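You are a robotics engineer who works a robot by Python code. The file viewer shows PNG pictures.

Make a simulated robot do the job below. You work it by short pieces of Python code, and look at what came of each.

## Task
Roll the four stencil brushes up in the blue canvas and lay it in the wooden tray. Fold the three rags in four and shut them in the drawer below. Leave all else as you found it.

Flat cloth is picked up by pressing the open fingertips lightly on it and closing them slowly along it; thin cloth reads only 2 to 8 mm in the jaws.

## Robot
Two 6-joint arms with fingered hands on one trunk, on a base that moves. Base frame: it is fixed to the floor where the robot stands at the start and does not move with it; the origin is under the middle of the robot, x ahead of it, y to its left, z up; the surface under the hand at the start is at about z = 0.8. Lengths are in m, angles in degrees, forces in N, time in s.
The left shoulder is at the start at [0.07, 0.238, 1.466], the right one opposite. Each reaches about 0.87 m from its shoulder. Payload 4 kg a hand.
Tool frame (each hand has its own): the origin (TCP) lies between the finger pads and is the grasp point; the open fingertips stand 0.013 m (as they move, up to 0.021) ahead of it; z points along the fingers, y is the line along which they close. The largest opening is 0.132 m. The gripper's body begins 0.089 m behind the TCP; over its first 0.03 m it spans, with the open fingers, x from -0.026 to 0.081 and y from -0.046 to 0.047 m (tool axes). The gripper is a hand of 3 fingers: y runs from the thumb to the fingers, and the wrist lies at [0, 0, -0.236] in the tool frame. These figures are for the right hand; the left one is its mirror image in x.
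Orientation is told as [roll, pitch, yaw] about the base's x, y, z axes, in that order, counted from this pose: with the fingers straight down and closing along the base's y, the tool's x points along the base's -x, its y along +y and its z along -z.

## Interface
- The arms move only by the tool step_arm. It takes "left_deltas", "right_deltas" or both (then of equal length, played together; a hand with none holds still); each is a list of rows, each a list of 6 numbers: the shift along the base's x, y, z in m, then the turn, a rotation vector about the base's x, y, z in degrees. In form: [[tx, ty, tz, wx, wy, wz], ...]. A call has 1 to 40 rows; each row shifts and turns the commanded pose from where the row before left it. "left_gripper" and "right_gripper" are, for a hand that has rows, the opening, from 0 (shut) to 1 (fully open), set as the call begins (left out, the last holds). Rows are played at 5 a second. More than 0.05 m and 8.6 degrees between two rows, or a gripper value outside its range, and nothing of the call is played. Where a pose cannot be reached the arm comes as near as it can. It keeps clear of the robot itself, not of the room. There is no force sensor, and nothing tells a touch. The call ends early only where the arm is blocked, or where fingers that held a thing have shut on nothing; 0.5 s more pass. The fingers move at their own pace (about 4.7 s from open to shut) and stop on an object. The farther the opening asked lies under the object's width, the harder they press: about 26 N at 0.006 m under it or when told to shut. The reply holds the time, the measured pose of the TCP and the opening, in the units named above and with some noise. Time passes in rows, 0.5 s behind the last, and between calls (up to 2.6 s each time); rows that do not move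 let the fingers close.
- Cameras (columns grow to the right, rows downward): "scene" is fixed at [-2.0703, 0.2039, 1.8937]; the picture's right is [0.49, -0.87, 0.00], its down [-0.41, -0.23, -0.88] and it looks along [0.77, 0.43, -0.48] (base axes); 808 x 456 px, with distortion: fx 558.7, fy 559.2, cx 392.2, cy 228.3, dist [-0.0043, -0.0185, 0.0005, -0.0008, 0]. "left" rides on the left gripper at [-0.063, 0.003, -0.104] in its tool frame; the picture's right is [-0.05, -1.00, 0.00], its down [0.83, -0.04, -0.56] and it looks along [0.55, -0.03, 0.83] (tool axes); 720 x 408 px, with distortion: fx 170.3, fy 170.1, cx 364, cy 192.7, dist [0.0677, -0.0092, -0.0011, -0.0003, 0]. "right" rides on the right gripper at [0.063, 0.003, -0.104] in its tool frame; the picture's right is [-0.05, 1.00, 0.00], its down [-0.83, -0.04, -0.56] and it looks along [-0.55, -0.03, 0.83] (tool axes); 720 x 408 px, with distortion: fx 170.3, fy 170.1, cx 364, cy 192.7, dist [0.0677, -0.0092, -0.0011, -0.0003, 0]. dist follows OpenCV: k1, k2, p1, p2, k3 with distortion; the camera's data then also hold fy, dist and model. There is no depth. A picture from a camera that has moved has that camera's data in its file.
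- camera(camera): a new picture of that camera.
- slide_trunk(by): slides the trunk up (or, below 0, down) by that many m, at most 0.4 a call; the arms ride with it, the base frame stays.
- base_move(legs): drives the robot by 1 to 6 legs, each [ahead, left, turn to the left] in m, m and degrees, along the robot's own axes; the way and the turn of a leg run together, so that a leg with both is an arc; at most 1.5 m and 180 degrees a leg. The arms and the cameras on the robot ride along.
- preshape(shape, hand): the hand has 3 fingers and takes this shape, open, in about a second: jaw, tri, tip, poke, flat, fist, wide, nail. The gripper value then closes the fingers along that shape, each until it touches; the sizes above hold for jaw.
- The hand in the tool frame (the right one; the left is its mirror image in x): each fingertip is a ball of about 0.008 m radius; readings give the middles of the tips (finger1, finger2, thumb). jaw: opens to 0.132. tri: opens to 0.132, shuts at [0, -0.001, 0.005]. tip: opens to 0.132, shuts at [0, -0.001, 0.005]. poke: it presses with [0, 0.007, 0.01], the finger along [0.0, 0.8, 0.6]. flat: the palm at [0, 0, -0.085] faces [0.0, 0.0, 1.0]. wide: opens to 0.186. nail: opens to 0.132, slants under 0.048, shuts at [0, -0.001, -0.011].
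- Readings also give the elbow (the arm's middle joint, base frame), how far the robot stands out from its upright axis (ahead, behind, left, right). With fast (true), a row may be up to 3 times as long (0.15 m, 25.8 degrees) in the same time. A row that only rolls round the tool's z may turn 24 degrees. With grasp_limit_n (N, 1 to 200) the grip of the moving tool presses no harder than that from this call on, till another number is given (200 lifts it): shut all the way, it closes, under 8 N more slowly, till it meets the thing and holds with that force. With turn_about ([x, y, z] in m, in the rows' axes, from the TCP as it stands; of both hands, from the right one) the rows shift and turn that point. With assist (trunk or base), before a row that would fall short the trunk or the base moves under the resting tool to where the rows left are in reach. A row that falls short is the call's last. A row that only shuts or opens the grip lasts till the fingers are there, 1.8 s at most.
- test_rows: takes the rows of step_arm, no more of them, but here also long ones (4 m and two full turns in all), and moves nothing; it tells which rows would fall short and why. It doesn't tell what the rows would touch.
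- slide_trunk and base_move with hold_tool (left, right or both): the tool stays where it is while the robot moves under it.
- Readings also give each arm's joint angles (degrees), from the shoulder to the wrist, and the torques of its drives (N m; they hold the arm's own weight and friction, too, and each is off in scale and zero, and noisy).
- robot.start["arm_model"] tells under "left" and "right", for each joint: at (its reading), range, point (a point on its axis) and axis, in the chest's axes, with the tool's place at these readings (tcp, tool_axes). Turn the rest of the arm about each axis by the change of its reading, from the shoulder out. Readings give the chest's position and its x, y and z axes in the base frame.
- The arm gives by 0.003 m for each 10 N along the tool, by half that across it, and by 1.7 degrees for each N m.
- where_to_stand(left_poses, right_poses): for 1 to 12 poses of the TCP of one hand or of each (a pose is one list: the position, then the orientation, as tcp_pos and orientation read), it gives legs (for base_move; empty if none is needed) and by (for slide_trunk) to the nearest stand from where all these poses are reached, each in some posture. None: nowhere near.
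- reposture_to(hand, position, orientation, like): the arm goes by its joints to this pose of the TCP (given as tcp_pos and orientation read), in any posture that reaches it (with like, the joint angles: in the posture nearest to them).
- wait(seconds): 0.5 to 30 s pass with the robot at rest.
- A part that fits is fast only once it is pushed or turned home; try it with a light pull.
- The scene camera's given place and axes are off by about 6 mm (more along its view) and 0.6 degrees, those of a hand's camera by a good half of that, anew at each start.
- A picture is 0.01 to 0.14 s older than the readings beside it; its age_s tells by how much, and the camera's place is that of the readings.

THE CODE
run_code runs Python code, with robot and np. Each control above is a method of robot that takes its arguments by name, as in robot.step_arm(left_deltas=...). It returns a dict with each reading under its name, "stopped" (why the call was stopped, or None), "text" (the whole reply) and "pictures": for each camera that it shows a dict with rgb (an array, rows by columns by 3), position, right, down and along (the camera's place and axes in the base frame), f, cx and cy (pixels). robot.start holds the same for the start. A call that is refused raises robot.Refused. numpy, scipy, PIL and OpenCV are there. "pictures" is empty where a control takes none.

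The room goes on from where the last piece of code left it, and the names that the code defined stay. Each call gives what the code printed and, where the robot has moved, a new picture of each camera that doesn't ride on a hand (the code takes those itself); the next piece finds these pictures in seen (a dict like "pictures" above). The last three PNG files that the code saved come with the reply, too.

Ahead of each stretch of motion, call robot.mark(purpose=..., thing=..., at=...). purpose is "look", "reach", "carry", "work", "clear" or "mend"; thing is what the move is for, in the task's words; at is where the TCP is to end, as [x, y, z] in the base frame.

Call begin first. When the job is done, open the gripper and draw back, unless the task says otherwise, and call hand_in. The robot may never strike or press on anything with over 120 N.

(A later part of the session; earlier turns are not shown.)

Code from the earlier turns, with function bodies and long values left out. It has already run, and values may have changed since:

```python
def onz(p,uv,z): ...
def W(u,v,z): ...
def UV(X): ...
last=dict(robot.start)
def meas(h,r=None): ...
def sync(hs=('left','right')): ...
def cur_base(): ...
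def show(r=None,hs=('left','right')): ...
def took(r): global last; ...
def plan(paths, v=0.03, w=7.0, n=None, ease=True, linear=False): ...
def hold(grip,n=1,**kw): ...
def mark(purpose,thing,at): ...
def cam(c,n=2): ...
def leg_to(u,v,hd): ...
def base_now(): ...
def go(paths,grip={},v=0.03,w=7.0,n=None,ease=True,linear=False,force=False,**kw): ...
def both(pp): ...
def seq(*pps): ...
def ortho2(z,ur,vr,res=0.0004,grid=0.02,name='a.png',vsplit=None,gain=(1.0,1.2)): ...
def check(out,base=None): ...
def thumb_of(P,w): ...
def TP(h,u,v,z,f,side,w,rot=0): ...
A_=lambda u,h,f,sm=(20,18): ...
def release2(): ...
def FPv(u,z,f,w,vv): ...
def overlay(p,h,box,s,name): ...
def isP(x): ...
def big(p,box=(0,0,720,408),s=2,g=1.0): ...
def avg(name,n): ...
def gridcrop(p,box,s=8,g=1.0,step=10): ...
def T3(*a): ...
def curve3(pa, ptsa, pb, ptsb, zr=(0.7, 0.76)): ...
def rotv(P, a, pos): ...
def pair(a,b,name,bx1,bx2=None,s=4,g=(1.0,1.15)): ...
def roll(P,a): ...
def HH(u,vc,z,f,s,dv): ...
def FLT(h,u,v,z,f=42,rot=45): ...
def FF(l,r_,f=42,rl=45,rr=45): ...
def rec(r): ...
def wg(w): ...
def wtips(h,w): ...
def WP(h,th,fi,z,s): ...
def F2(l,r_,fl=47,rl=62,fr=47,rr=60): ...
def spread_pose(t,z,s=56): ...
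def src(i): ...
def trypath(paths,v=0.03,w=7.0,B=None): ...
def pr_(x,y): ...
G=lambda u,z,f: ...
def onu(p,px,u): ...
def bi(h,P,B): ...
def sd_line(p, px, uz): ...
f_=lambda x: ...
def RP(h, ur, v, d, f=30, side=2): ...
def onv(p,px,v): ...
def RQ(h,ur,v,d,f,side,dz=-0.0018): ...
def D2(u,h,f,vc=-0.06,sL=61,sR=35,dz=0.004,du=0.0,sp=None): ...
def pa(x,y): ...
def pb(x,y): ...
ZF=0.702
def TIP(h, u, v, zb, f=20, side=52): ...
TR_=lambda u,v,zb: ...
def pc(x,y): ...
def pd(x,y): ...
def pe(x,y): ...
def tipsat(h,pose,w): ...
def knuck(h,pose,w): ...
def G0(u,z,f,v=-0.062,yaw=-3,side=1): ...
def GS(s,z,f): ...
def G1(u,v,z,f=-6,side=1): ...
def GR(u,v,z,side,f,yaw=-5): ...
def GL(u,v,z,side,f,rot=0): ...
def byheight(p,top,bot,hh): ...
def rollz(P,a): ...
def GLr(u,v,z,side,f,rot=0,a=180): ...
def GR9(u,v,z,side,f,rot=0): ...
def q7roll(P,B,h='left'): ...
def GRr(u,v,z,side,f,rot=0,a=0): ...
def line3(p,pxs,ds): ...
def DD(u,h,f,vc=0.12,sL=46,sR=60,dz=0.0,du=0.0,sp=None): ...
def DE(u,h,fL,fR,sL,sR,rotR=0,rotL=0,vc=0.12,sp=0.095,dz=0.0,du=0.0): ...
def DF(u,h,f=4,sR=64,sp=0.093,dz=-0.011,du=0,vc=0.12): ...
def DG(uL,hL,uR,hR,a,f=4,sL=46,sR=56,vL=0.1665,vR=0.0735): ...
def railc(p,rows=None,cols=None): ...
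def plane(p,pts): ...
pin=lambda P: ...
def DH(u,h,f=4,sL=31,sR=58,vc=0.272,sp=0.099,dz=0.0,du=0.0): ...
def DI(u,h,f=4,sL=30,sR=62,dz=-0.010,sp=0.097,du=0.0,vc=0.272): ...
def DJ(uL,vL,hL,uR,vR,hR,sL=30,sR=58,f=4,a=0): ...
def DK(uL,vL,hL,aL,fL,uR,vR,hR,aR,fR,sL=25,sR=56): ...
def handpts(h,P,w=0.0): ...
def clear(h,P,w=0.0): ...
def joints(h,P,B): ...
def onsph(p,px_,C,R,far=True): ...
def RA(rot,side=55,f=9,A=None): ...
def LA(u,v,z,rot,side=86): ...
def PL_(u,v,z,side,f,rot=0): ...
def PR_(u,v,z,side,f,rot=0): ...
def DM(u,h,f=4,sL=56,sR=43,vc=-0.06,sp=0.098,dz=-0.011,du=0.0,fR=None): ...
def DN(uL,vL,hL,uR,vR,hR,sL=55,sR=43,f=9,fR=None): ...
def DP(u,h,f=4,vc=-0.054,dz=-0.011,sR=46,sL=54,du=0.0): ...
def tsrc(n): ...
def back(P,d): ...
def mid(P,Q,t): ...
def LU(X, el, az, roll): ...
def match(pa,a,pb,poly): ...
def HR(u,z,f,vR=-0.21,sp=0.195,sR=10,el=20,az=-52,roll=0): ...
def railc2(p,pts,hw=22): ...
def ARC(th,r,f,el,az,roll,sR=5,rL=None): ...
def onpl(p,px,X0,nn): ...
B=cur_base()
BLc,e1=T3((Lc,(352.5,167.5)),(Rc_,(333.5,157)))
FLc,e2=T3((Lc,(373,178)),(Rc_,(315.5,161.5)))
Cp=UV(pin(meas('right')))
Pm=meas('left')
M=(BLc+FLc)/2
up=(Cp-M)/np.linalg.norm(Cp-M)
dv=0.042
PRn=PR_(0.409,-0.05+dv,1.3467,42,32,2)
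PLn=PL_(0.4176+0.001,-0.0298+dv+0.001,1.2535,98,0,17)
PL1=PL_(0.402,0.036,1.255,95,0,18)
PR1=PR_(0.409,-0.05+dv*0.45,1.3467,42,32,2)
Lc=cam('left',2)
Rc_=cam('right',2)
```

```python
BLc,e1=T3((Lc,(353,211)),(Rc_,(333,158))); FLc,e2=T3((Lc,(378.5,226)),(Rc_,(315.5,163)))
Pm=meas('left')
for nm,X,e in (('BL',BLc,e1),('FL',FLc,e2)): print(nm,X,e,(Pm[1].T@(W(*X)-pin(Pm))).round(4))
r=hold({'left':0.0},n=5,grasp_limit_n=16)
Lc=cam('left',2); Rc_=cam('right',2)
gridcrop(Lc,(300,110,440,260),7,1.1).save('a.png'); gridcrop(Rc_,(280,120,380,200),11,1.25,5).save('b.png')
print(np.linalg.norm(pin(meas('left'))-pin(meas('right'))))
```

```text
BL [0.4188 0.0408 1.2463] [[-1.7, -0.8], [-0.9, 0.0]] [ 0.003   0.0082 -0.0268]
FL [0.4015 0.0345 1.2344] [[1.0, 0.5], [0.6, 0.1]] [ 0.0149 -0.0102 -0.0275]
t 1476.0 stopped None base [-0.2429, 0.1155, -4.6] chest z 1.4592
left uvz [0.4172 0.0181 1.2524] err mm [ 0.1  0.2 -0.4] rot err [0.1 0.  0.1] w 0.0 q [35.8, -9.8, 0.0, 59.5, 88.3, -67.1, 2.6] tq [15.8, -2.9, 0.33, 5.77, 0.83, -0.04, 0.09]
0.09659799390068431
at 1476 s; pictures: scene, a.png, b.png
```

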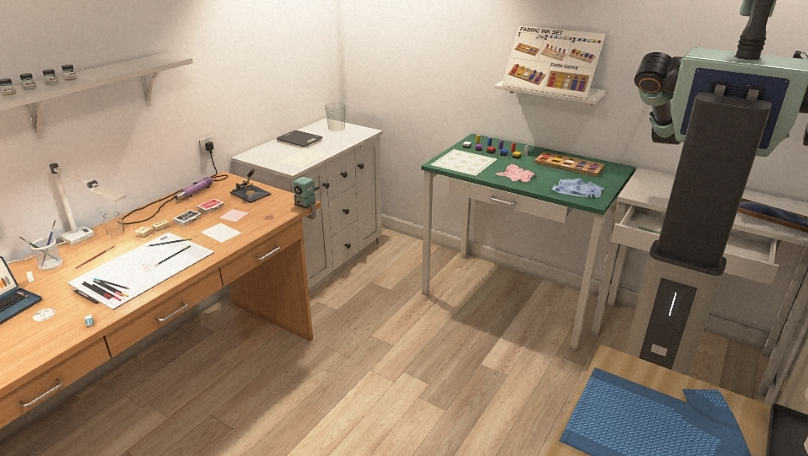

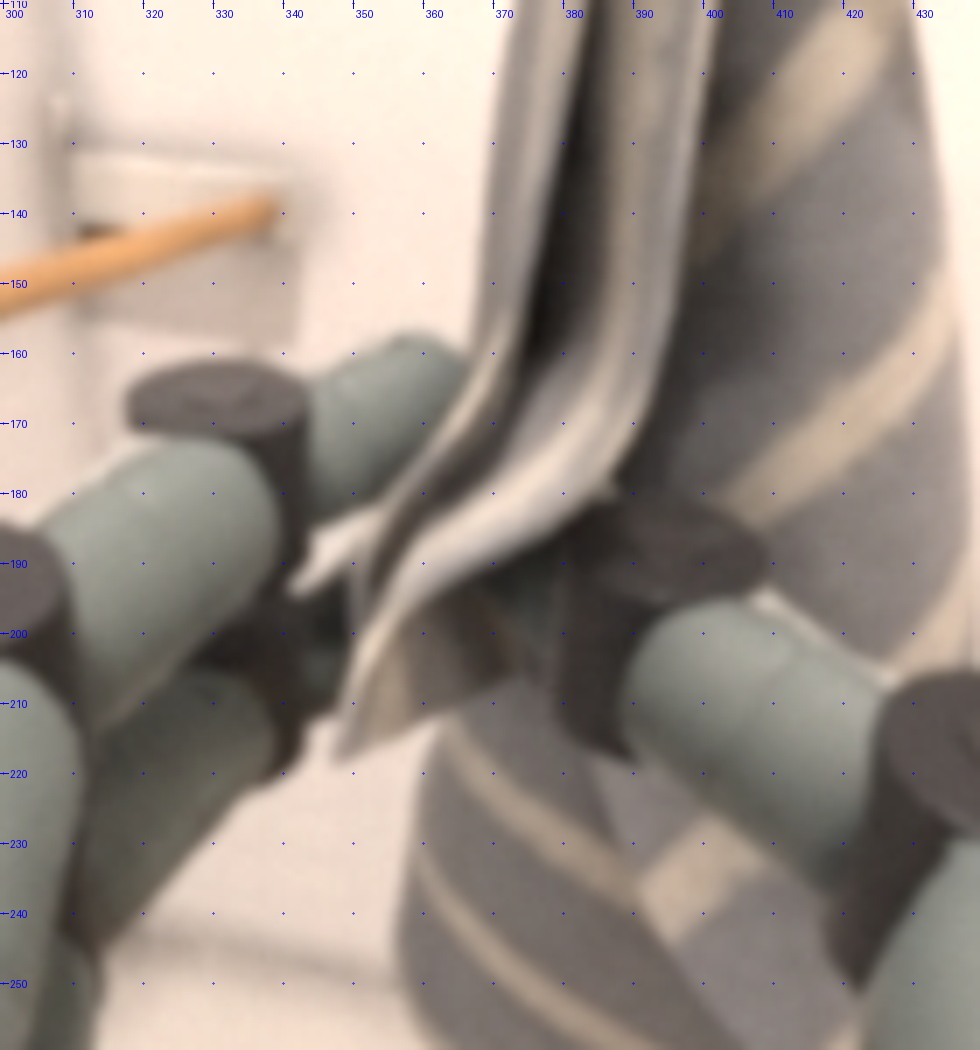

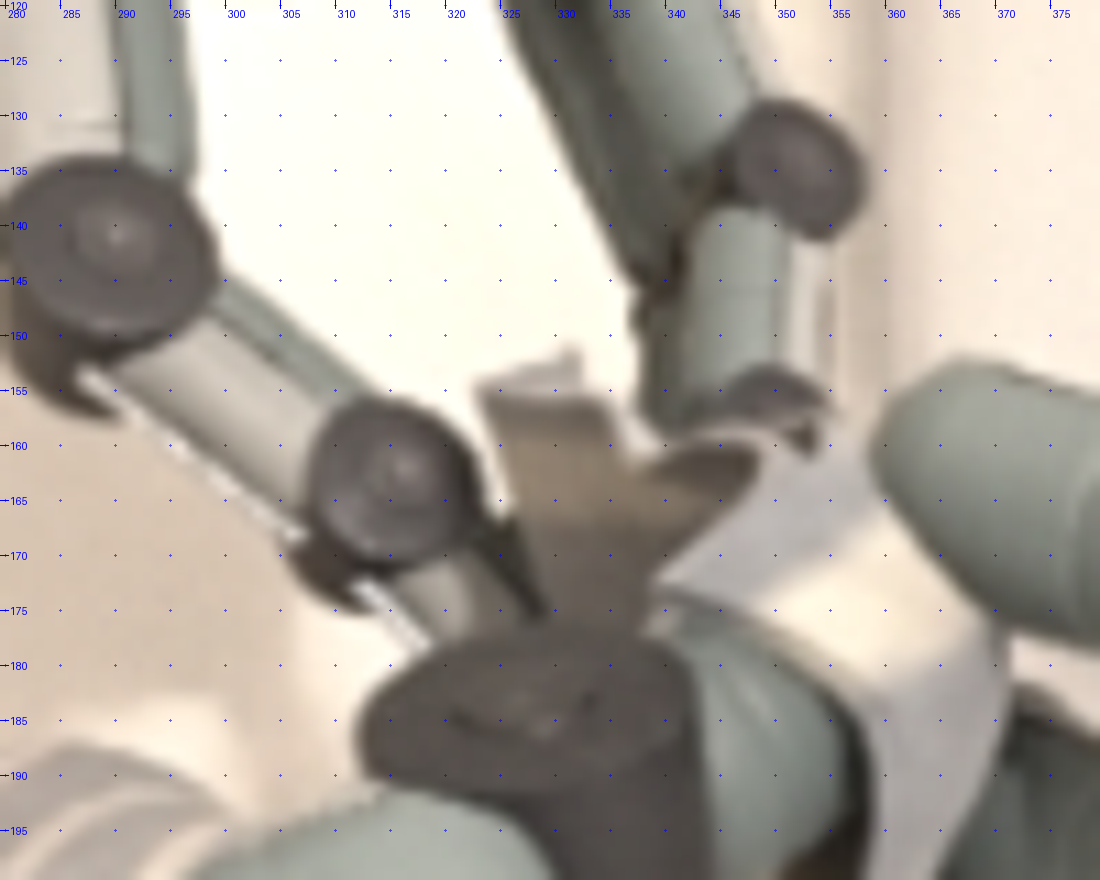

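```python
pr=[PR_(0.39,-0.003,1.324,46,30),PR_(0.36,0.012,1.279,51,25),PR_(0.33,0.03,1.215,54,19)]
pl=[PL_(0.395,0.047,1.245,84,7,11),PL_(0.362,0.093,1.235,64,15,4),PL_(0.33,0.123,1.215,48,18,0)]
paths={'right':pr,'left':pl}; out=plan(paths,0.014,4.5); check(out)
print([round(float(np.linalg.norm(pin(a)-pin(b))),3) for a,b in zip(out['left'],out['right'])])
mark('carry','grey rag',W(0.24,-0.054,0.74))
go(paths,v=0.014,w=4.5)
took(robot.wait(seconds=1.0))
Lc=cam('left',3); Rc_=cam('right',3); Sc=cam('scene',4)
pair(Lc,Rc_,'a.png',(240,20,500,340),s=3); gridcrop(Sc,(700,60,808,230),7,1.2).save('c.png')
```

```text
check right rows 16 min margin 11.9 at 0 worst err 0.0001 q end [ 30.   4.   0.  94.  59. -99.  12.]
check left rows 16 min margin 5.2 at 0 worst err 0.0001 q end [  31.   -5.    0.   96.   44. -103.   14.]
[0.096, 0.095, 0.095, 0.094, 0.094, 0.093, 0.093, 0.092, 0.092, 0.092, 0.092, 0.092, 0.093, 0.093, 0.093, 0.093]
check right rows 16 min margin 11.9 at 0 worst err 0.0001 q end [ 30.   4.   0.  94.  59. -99.  12.]
check left rows 16 min margin 5.2 at 0 worst err 0.0001 q end [  31.   -5.    0.   96.   44. -103.   14.]
t 1480.1 stopped None base [-0.2429, 0.1155, -4.6] chest z 1.4592
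right uvz [0.3273 0.0275 1.2181] err mm [-1.8  1.6  0.3] rot err [ 0.4  0.  -0. ] w 0.0022 q [29.5, 3.1, 0.0, 95.0, 58.6, -98.8, 12.7] tq [14.3, 2.94, -0.16, 5.52, 0.04, 0.28, -0.01]
left uvz [0.3283 0.1263 1.2178] err mm [-0.7 -0.4 -0.4] rot err [-0.3  0.   0.1] w 0.0 q [30.4, -4.8, 0.0, 97.4, 44.9, -103.1, 14.9] tq [14.91, 0.9, 0.34, 5.01, 0.28, 0.24, 0.05]
at 1481 s; pictures: scene, a.png, c.png
```

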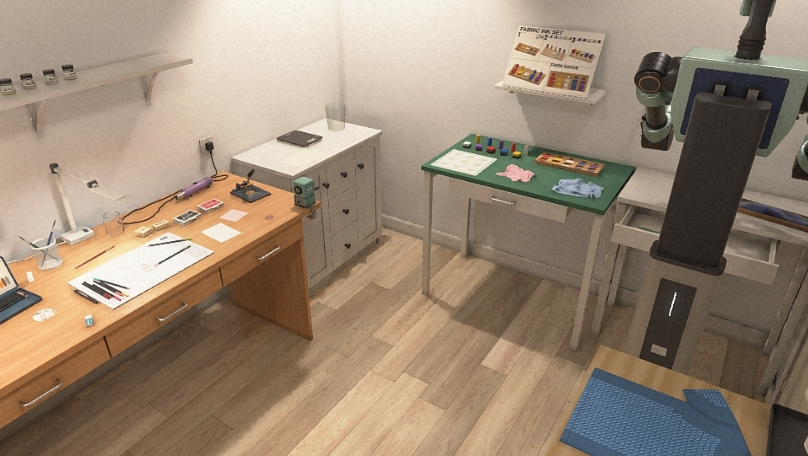

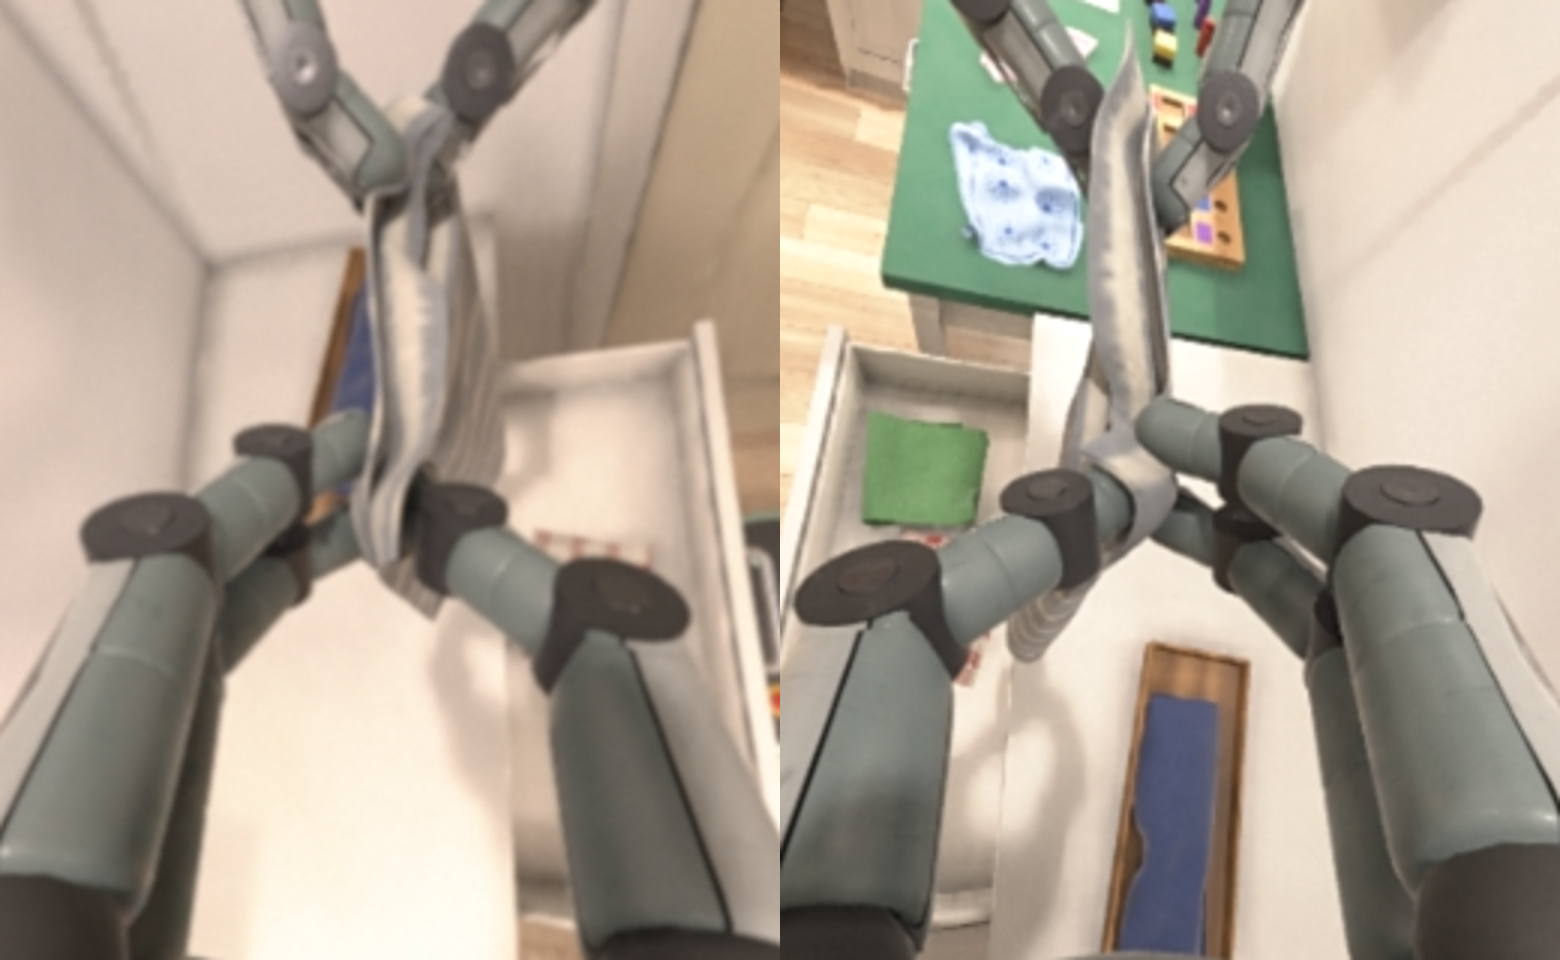

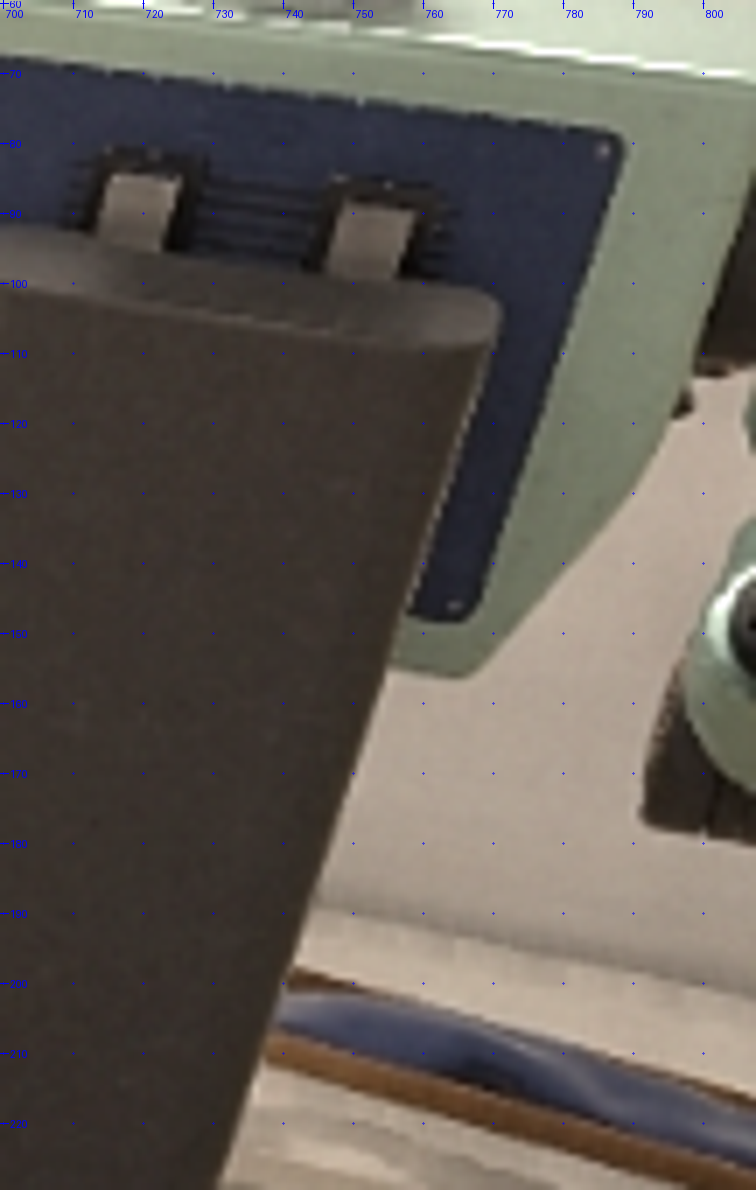

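```python
p1={'left':PL_(0.285,0.125,1.175,53,15),'right':PR_(0.285,0.0345,1.168,46,16)}
print(joints('left',p1['left'],cur_base()),joints('right',p1['right'],cur_base()))
mark('carry','grey rag',W(0.282,-0.054,0.96))
go(both(p1),v=0.018,w=4)
r=took(robot.base_move(legs=[leg_to(-0.255,-0.002,-4)])); sync(); print(base_now(),last['stands out'])
r=took(robot.slide_trunk(by=1.35-last['chest position'][2])); sync(); show()
def DQ(u,h,f=4,vc=-0.054,dz=-0.005,sR=46,sL=52,du=0.0,sp=0.0985): return DM(u,h,f,sL,sR,vc,sp,dz,du)
go(seq(DQ(0.268,0.30,9),DQ(0.278,0.262,5)),v=0.014,w=4)
took(robot.wait(seconds=1.0)); print(last['stands out'])
Lc=cam('left',4); Rc_=cam('right',4)
pair(Lc,Rc_,'a.png',(280,60,470,340),(260,60,450,340),s=4.2,g=(1.0,1.1))
ortho2(ZF+0.003,(0.08,0.36),(-0.19,0.10),0.0004,0.02,'c.png',gain=(1.0,1.1))
```

```text
(np.float64(7.1), [21, -3, 0, 101, 51, -101, 14], np.float64(0.264), np.float64(0.334)) (np.float64(11.3), [21, -1, 0, 104, 47, -104, 14], np.float64(-0.141), np.float64(-0.072))
check left rows 6 min margin 7.1 at 5 worst err 0.0001 q end [  21.   -3.    0.  101.   51. -101.   14.]
check right rows 6 min margin 11.3 at 5 worst err 0.0001 q end [  21.   -1.    0.  104.   47. -104.   14.]
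t 1482.8 stopped None base [-0.2429, 0.1155, -4.6] chest z 1.4592
left uvz [0.2833 0.1289 1.1771] err mm [-0.9 -0.1 -0.8] rot err [ 0.2  0.1 -0.2] w 0.0 q [20.9, -2.4, 0.0, 101.9, 51.7, -101.0, 14.1] tq [12.58, 0.72, 0.34, 5.55, 0.39, 0.27, 0.04]
right uvz [0.2825 0.0323 1.172 ] err mm [-1.6  1.4  0.7] rot err [0.3 0.  0. ] w 0.0014 q [20.9, -1.7, 0.0, 104.8, 46.3, -103.8, 14.0] tq [12.07, 1.61, -0.17, 5.84, -0.25, 0.01, 0.06]
[-0.2548 -0.0043 -4.2   ] [0.58, 0.26, 0.29, 0.3]
t 1486.6 stopped None base [-0.2544, 0.0152, -8.4] chest z 1.3503
left uvz [ 0.2793 -0.0052  1.0684] err mm [0. 0. 0.] rot err [0. 0. 0.] w 0.0 q [20.9, -2.7, 0.0, 101.9, 51.5, -101.0, 14.0] tq [12.09, -0.31, 0.37, 5.21, 0.51, 0.39, 0.03]
right uvz [ 0.273  -0.0998  1.0631] err mm [0. 0. 0.] rot err [0. 0. 0.] w 0.0014 q [21.0, -1.7, 0.0, 104.6, 46.3, -103.8, 13.9] tq [11.91, 0.17, -0.25, 5.55, 0.01, 0.32, -0.02]
check left rows 10 min margin 6.3 at 5 worst err 0.0001 q end [ 17.  -3.   0.  89.  49. -94.  11.]
check right rows 10 min margin 10.3 at 0 worst err 0.0001 q end [  23.   -1.    0.   82.   46. -100.    5.]
t 1489.0 stopped None base [-0.2544, 0.0152, -8.4] chest z 1.3503
left uvz [ 0.2784 -0.0051  0.9678] err mm [ 0.4 -0.4 -1.2] rot err [0.1 0.2 0.1] w 0.0 q [17.2, -2.8, 0.0, 89.4, 48.7, -94.0, 11.7] tq [12.61, 0.29, 0.33, 6.2, 0.41, 0.14, 0.08]
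right uvz [ 0.2776 -0.1011  0.9586] err mm [-0.4  2.2 -0.4] rot err [ 0.1 -0.1  0.4] w 0.0014 q [23.0, -1.0, 0.0, 82.7, 46.4, -100.2, 4.7] tq [12.97, 2.03, -0.19, 6.4, -0.35, -0.02, 0.03]
[0.59, 0.26, 0.3, 0.29]
at 1490 s; pictures: scene, a.png, c.png
```

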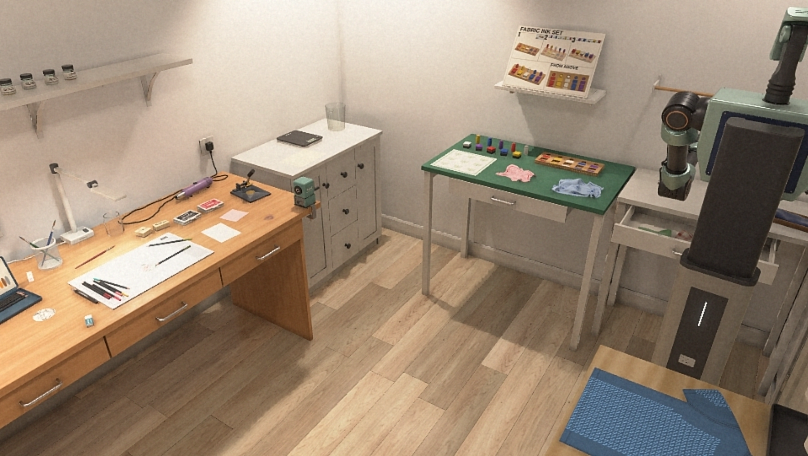

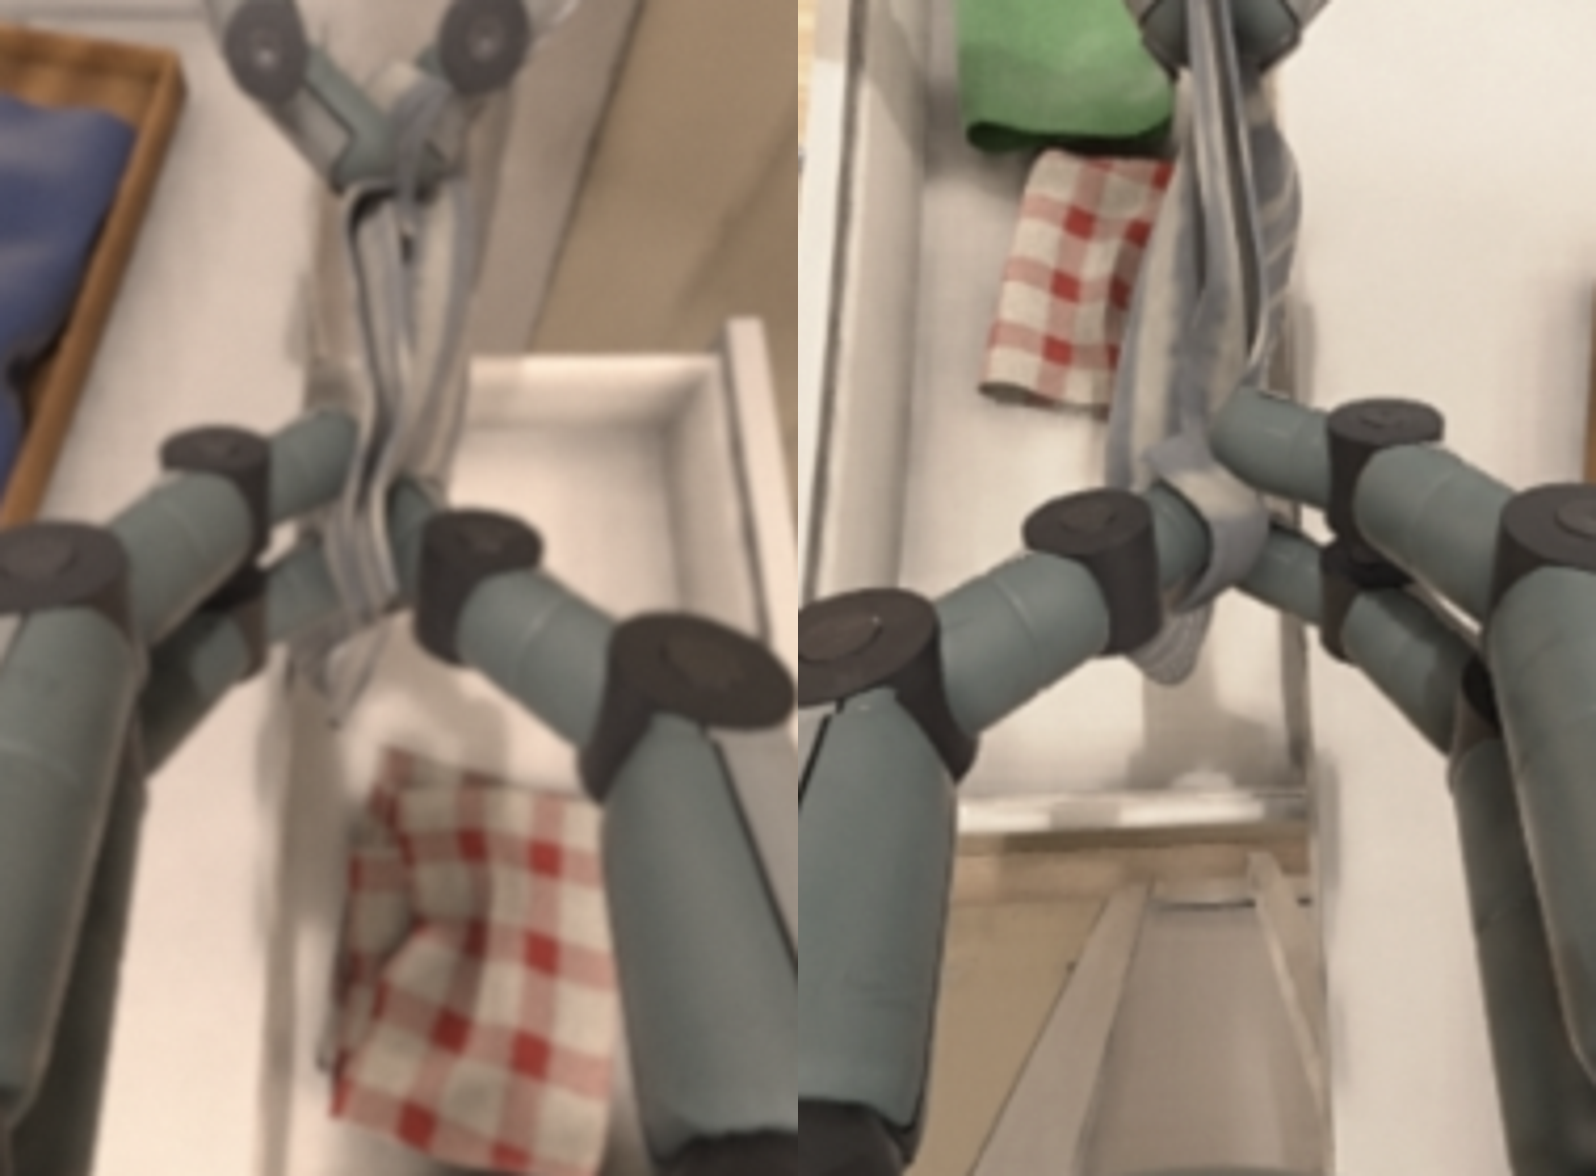

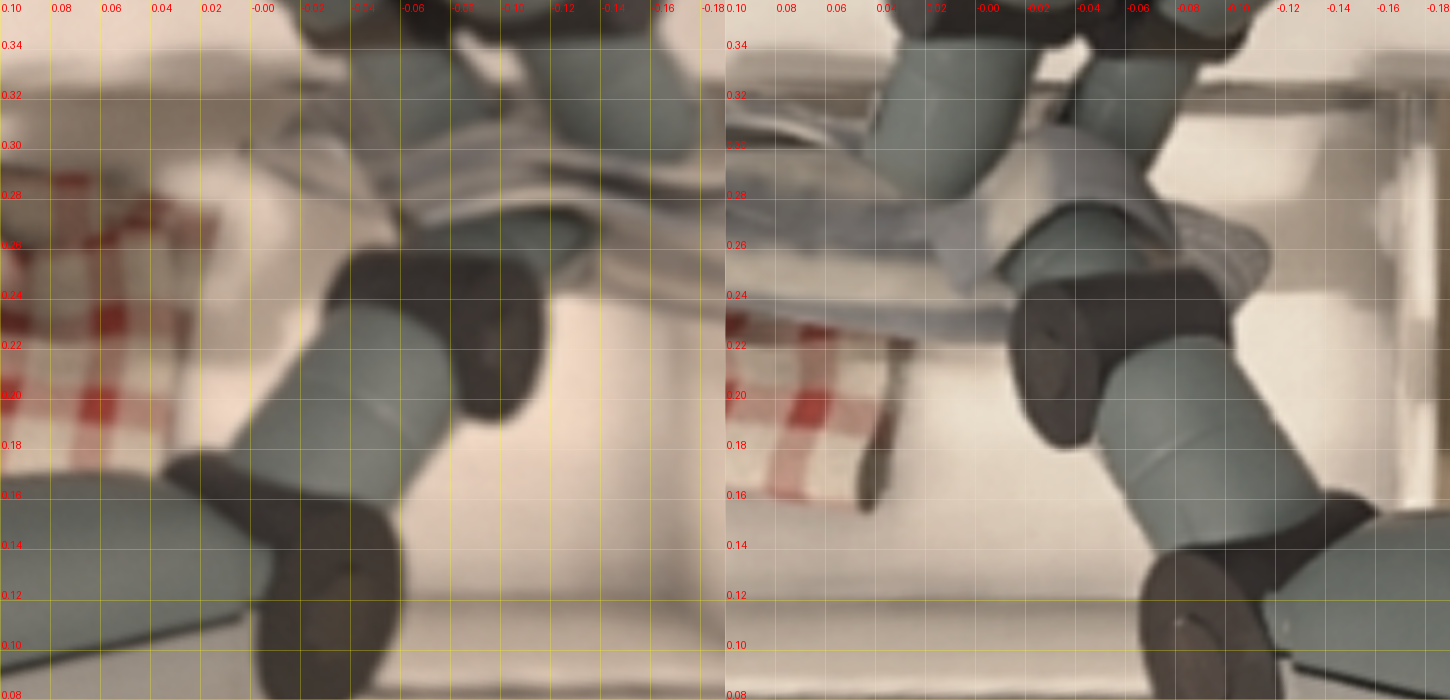

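```python
Lc=cam('left',8); Rc_=cam('right',8)
gridcrop(Lc,(335,190,395,250),16,1.15,5).save('a.png'); gridcrop(Rc_,(325,185,385,245),16,1.15,5).save('b.png')
for z in (0.72,0.735,0.75):
    print(z,[UV(onz(Lc,p,z)).round(3).tolist()[:2] for p in ((359.5,232),(349,218),(372,210))],[UV(onz(Rc_,p,z)).round(3).tolist()[:2] for p in ((349,222),(358,207),(340,214))])
sc=cam('scene',6); gridcrop(sc,(728,170,808,260),10,1.2).save('c.png')
```

```text
0.72 [[0.299, 0.004], [0.323, -0.025], [0.274, -0.043]] [[0.259, -0.118], [0.278, -0.087], [0.241, -0.101]]
0.735 [[0.298, 0.005], [0.321, -0.022], [0.274, -0.04]] [[0.26, -0.118], [0.278, -0.089], [0.242, -0.102]]
0.75 [[0.297, 0.006], [0.319, -0.02], [0.274, -0.037]] [[0.26, -0.119], [0.278, -0.091], [0.244, -0.104]]
at 1490 s; pictures: a.png, b.png, c.png
```

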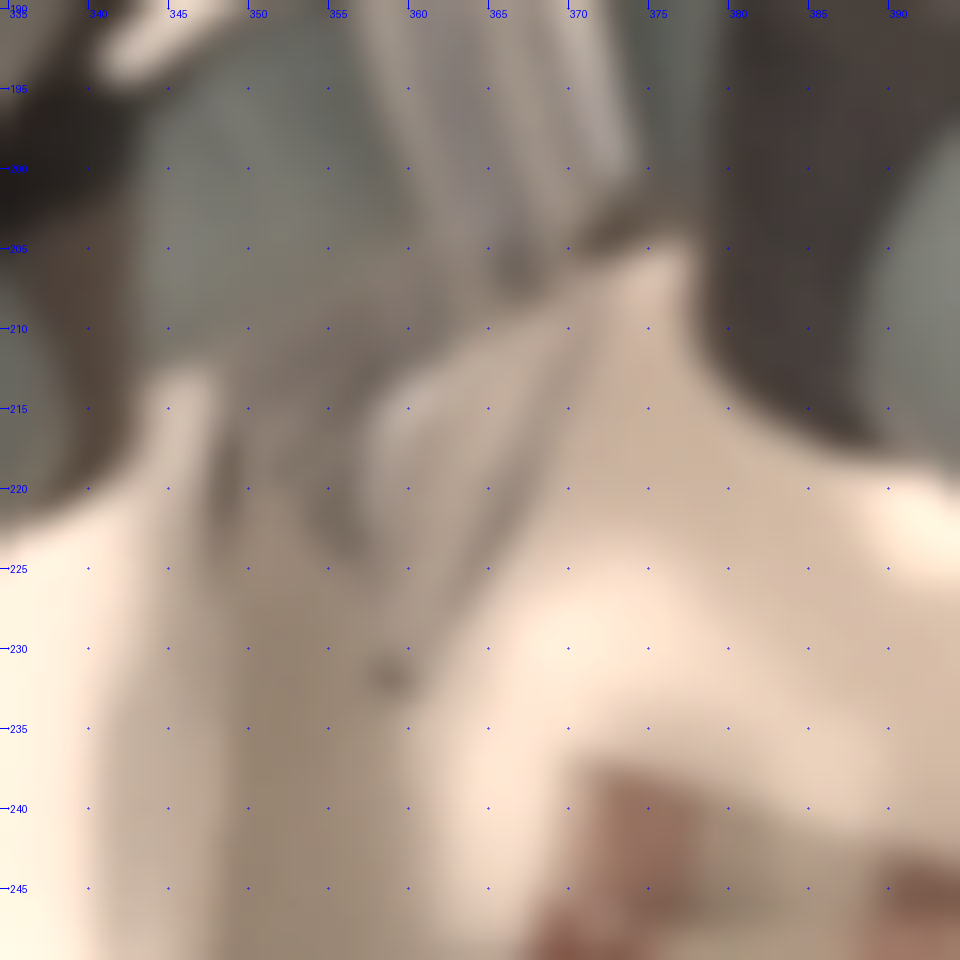

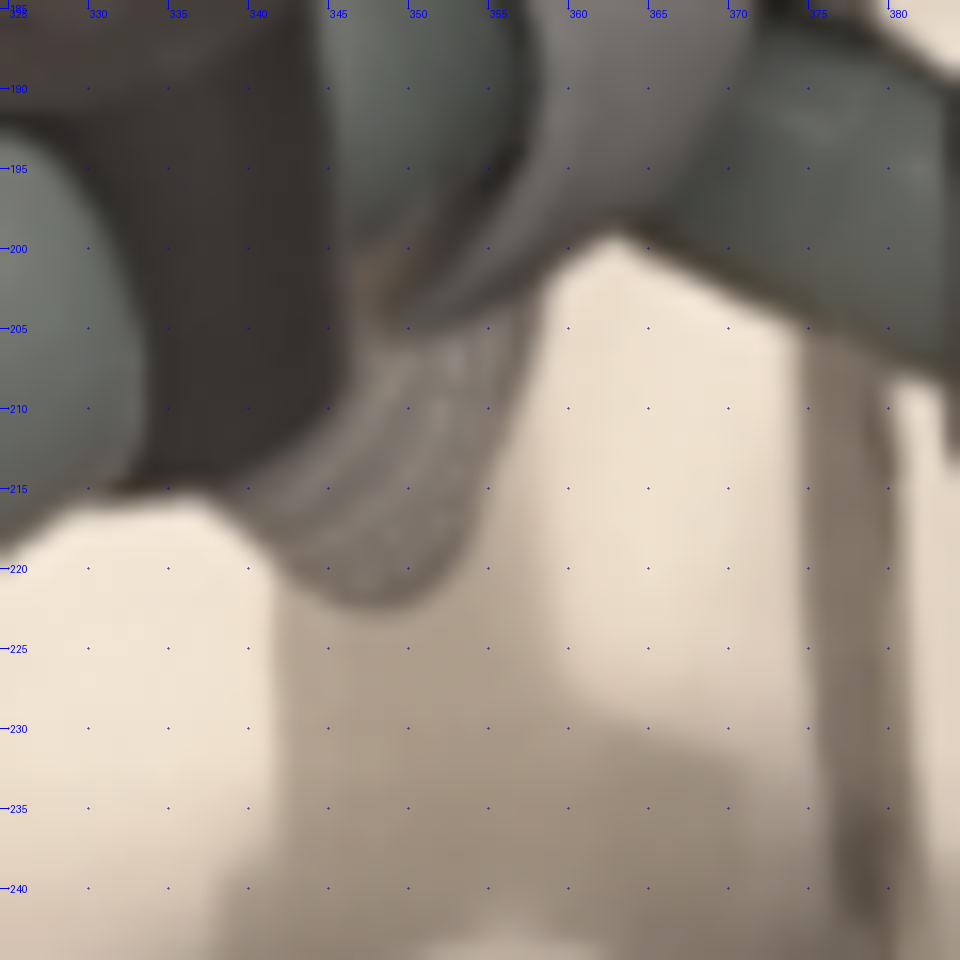

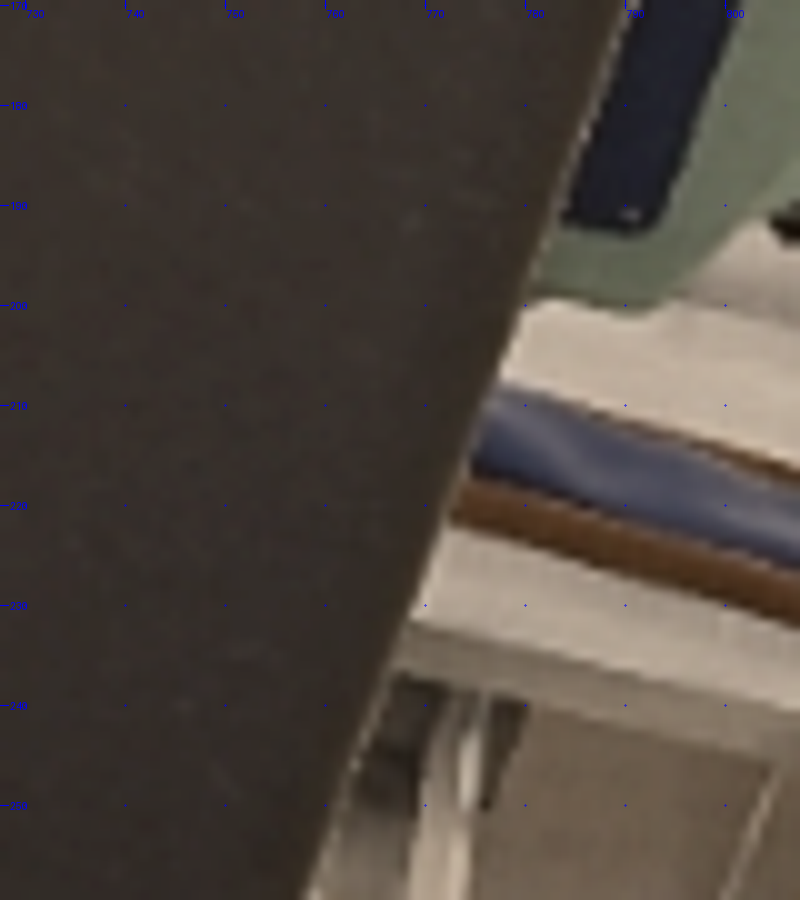

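```python
def DR(u,h,f=4,vc=-0.054,dz=-0.009,sR=47,sL=50,du=-0.005,sp=0.096): return DM(u,h,f,sL,sR,vc,sp,dz,du)
wp=[DR(0.283,0.246),DR(0.283,0.232),DR(0.270,0.213,du=-0.004),DR(0.235,0.176,du=-0.002),DR(0.21,0.152,du=-0.001)]
print([joints('right',p['right'],cur_base()) for p in wp[::2]],[joints('left',p['left'],cur_base())[0] for p in wp])
mark('work','grey rag',W(0.24,-0.054,0.74))
go(seq(wp[0]),v=0.007,w=4); took(robot.wait(seconds=0.6))
La1=cam('left',4); Ra1=cam('right',4)
pair(La1,Ra1,'b.png',(335,180,405,260),(320,175,390,255),s=10,g=(1.15,1.2))
go(seq(*wp[1:]),v=0.010,w=4)
Lc=cam('left',4); Rc_=cam('right',4)
pair(Lc,Rc_,'a.png',(250,60,440,320),(290,60,480,320),s=4.2,g=(1.05,1.15))
ortho2(ZF+0.003,(0.10,0.36),(-0.18,0.08),0.0004,0.02,'c.png',gain=(1.1,1.2))
```

```text
[(np.float64(13.0), [25, -1, 0, 75, 47, -97, 2], np.float64(-0.275), np.float64(-0.176)), (np.float64(11.9), [22, -1, 0, 74, 47, -94, -1], np.float64(-0.275), np.float64(-0.176)), (np.float64(11.7), [10, 0, 0, 79, 47, -90, -6], np.float64(-0.275), np.float64(-0.176))] [np.float64(6.0), np.float64(6.1), np.float64(6.0), np.float64(5.6), np.float64(5.2)]
check left rows 6 min margin 6.0 at 5 worst err 0.0000 q end [ 17.  -3.   0.  88.  46. -94.  11.]
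check right rows 6 min margin 12.1 at 0 worst err 0.0001 q end [ 25.  -1.   0.  75.  47. -97.   2.]
t 1491.6 stopped None base [-0.2544, 0.0152, -8.4] chest z 1.3503
left uvz [ 0.2788 -0.0061  0.9554] err mm [ 0.8 -0.1 -1.6] rot err [0.  0.2 0.3] w 0.0 q [17.4, -3.6, 0.0, 87.9, 46.0, -93.9, 11.5] tq [12.54, 0.12, 0.33, 6.27, 0.45, -0.05, 0.09]
right uvz [ 0.2875 -0.1     0.9385] err mm [-0.5  2.  -0.5] rot err [ 0.3 -0.   0.2] w 0.0014 q [24.8, -0.8, 0.0, 75.7, 47.2, -97.2, 2.0] tq [14.0, 3.02, -0.19, 6.08, -0.36, 0.21, -0.02]
check left rows 15 min margin 5.2 at 14 worst err 0.0001 q end [  4.  -4.   0.  88.  46. -85.   1.]
check right rows 15 min margin 11.2 at 6 worst err 0.0001 q end [ 10.   0.   0.  79.  47. -90.  -6.]
t 1495.6 stopped None base [-0.2544, 0.0152, -8.4] chest z 1.3503
left uvz [ 0.209  -0.0063  0.8618] err mm [-0.  -0.3 -1.2] rot err [0.  0.1 0.4] w 0.0 q [3.8, -4.4, 0.0, 88.1, 45.2, -85.2, 1.3] tq [9.07, 0.48, 0.34, 6.34, 0.51, 0.01, 0.08]
right uvz [ 0.2103 -0.1008  0.8454] err mm [-0.7  1.2  0.4] rot err [ 0.3 -0.1  0.1] w 0.0014 q [10.1, 0.1, 0.0, 79.3, 47.4, -89.7, -6.4] tq [9.55, 2.9, -0.03, 6.33, -0.29, -0.03, 0.04]
at 1496 s; pictures: scene, b.png, a.png, c.png
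```

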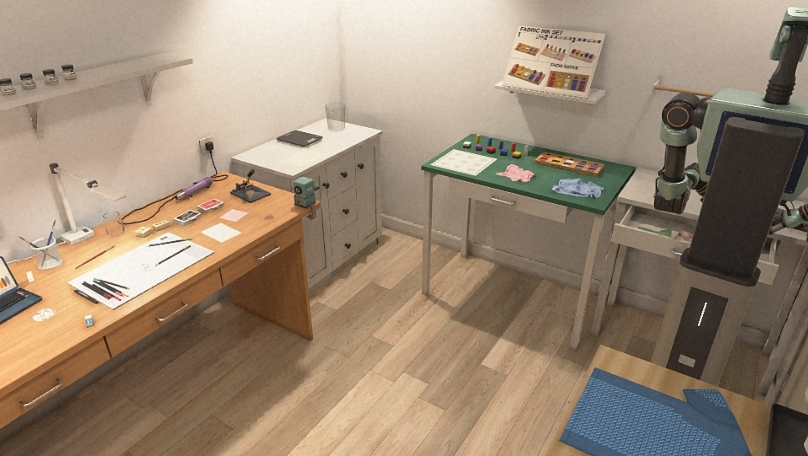

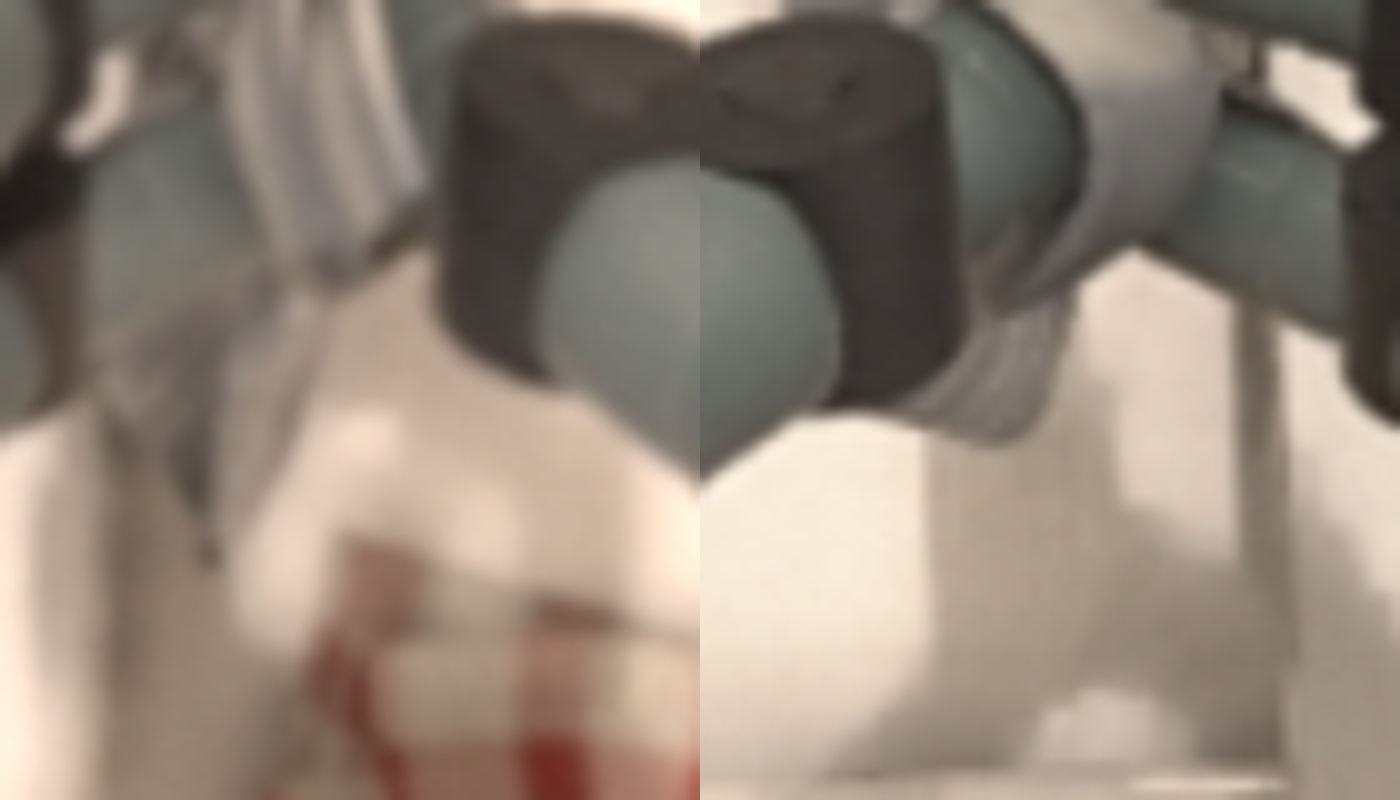

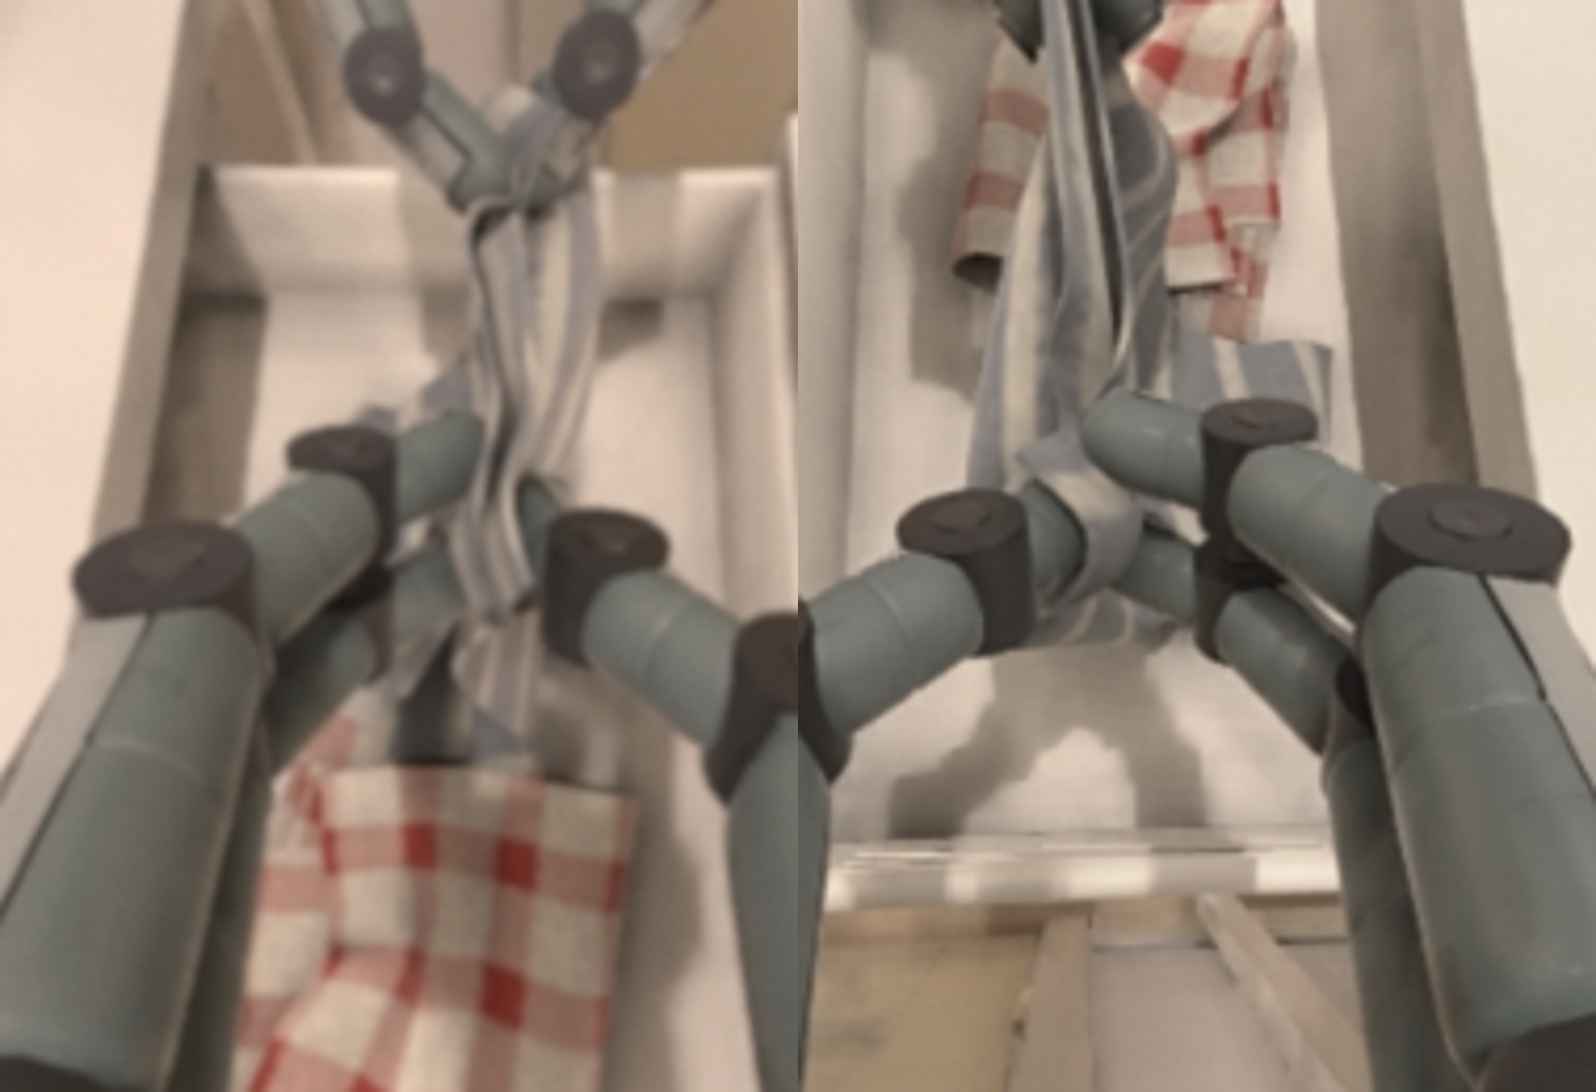

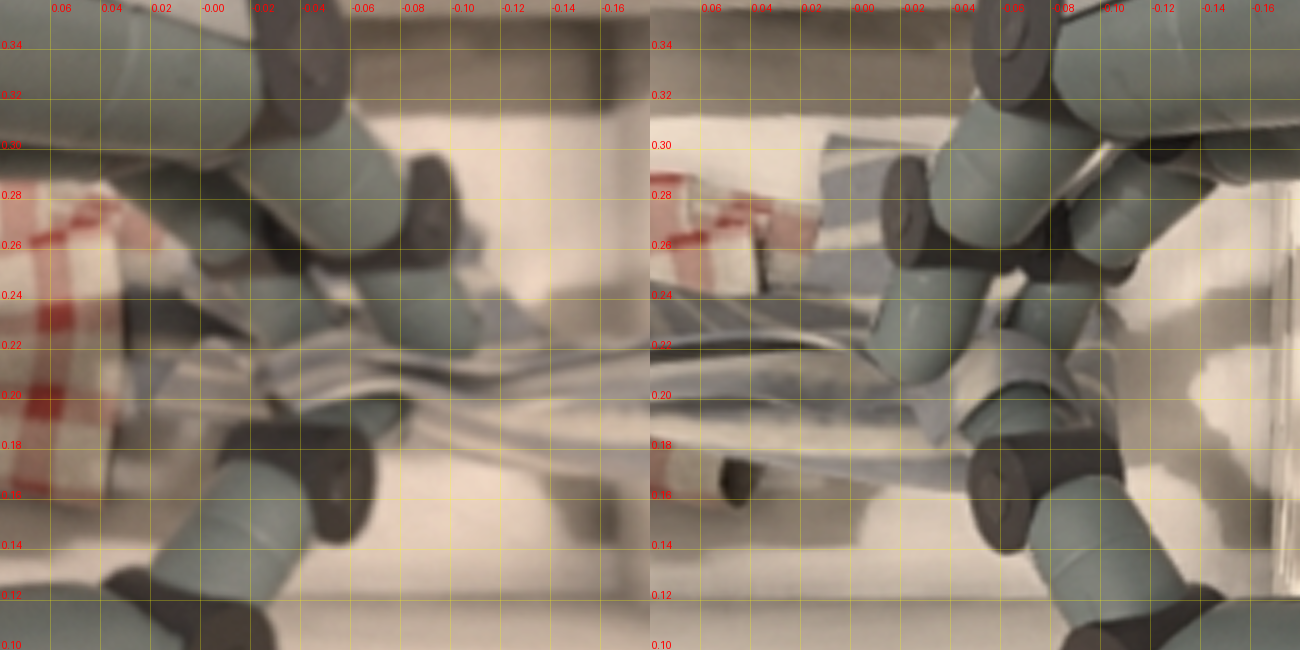

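```python
Lc=cam('left',8); Rc_=cam('right',8)
gridcrop(Lc,(315,185,405,265),12,1.2,5).save('a.png'); gridcrop(Rc_,(365,110,435,180),14,1.25,5).save('b.png'); gridcrop(Rc_,(320,180,410,240),12,1.3,5).save('c.png')
```

```text
at 1496 s; pictures: a.png, b.png, c.png
```

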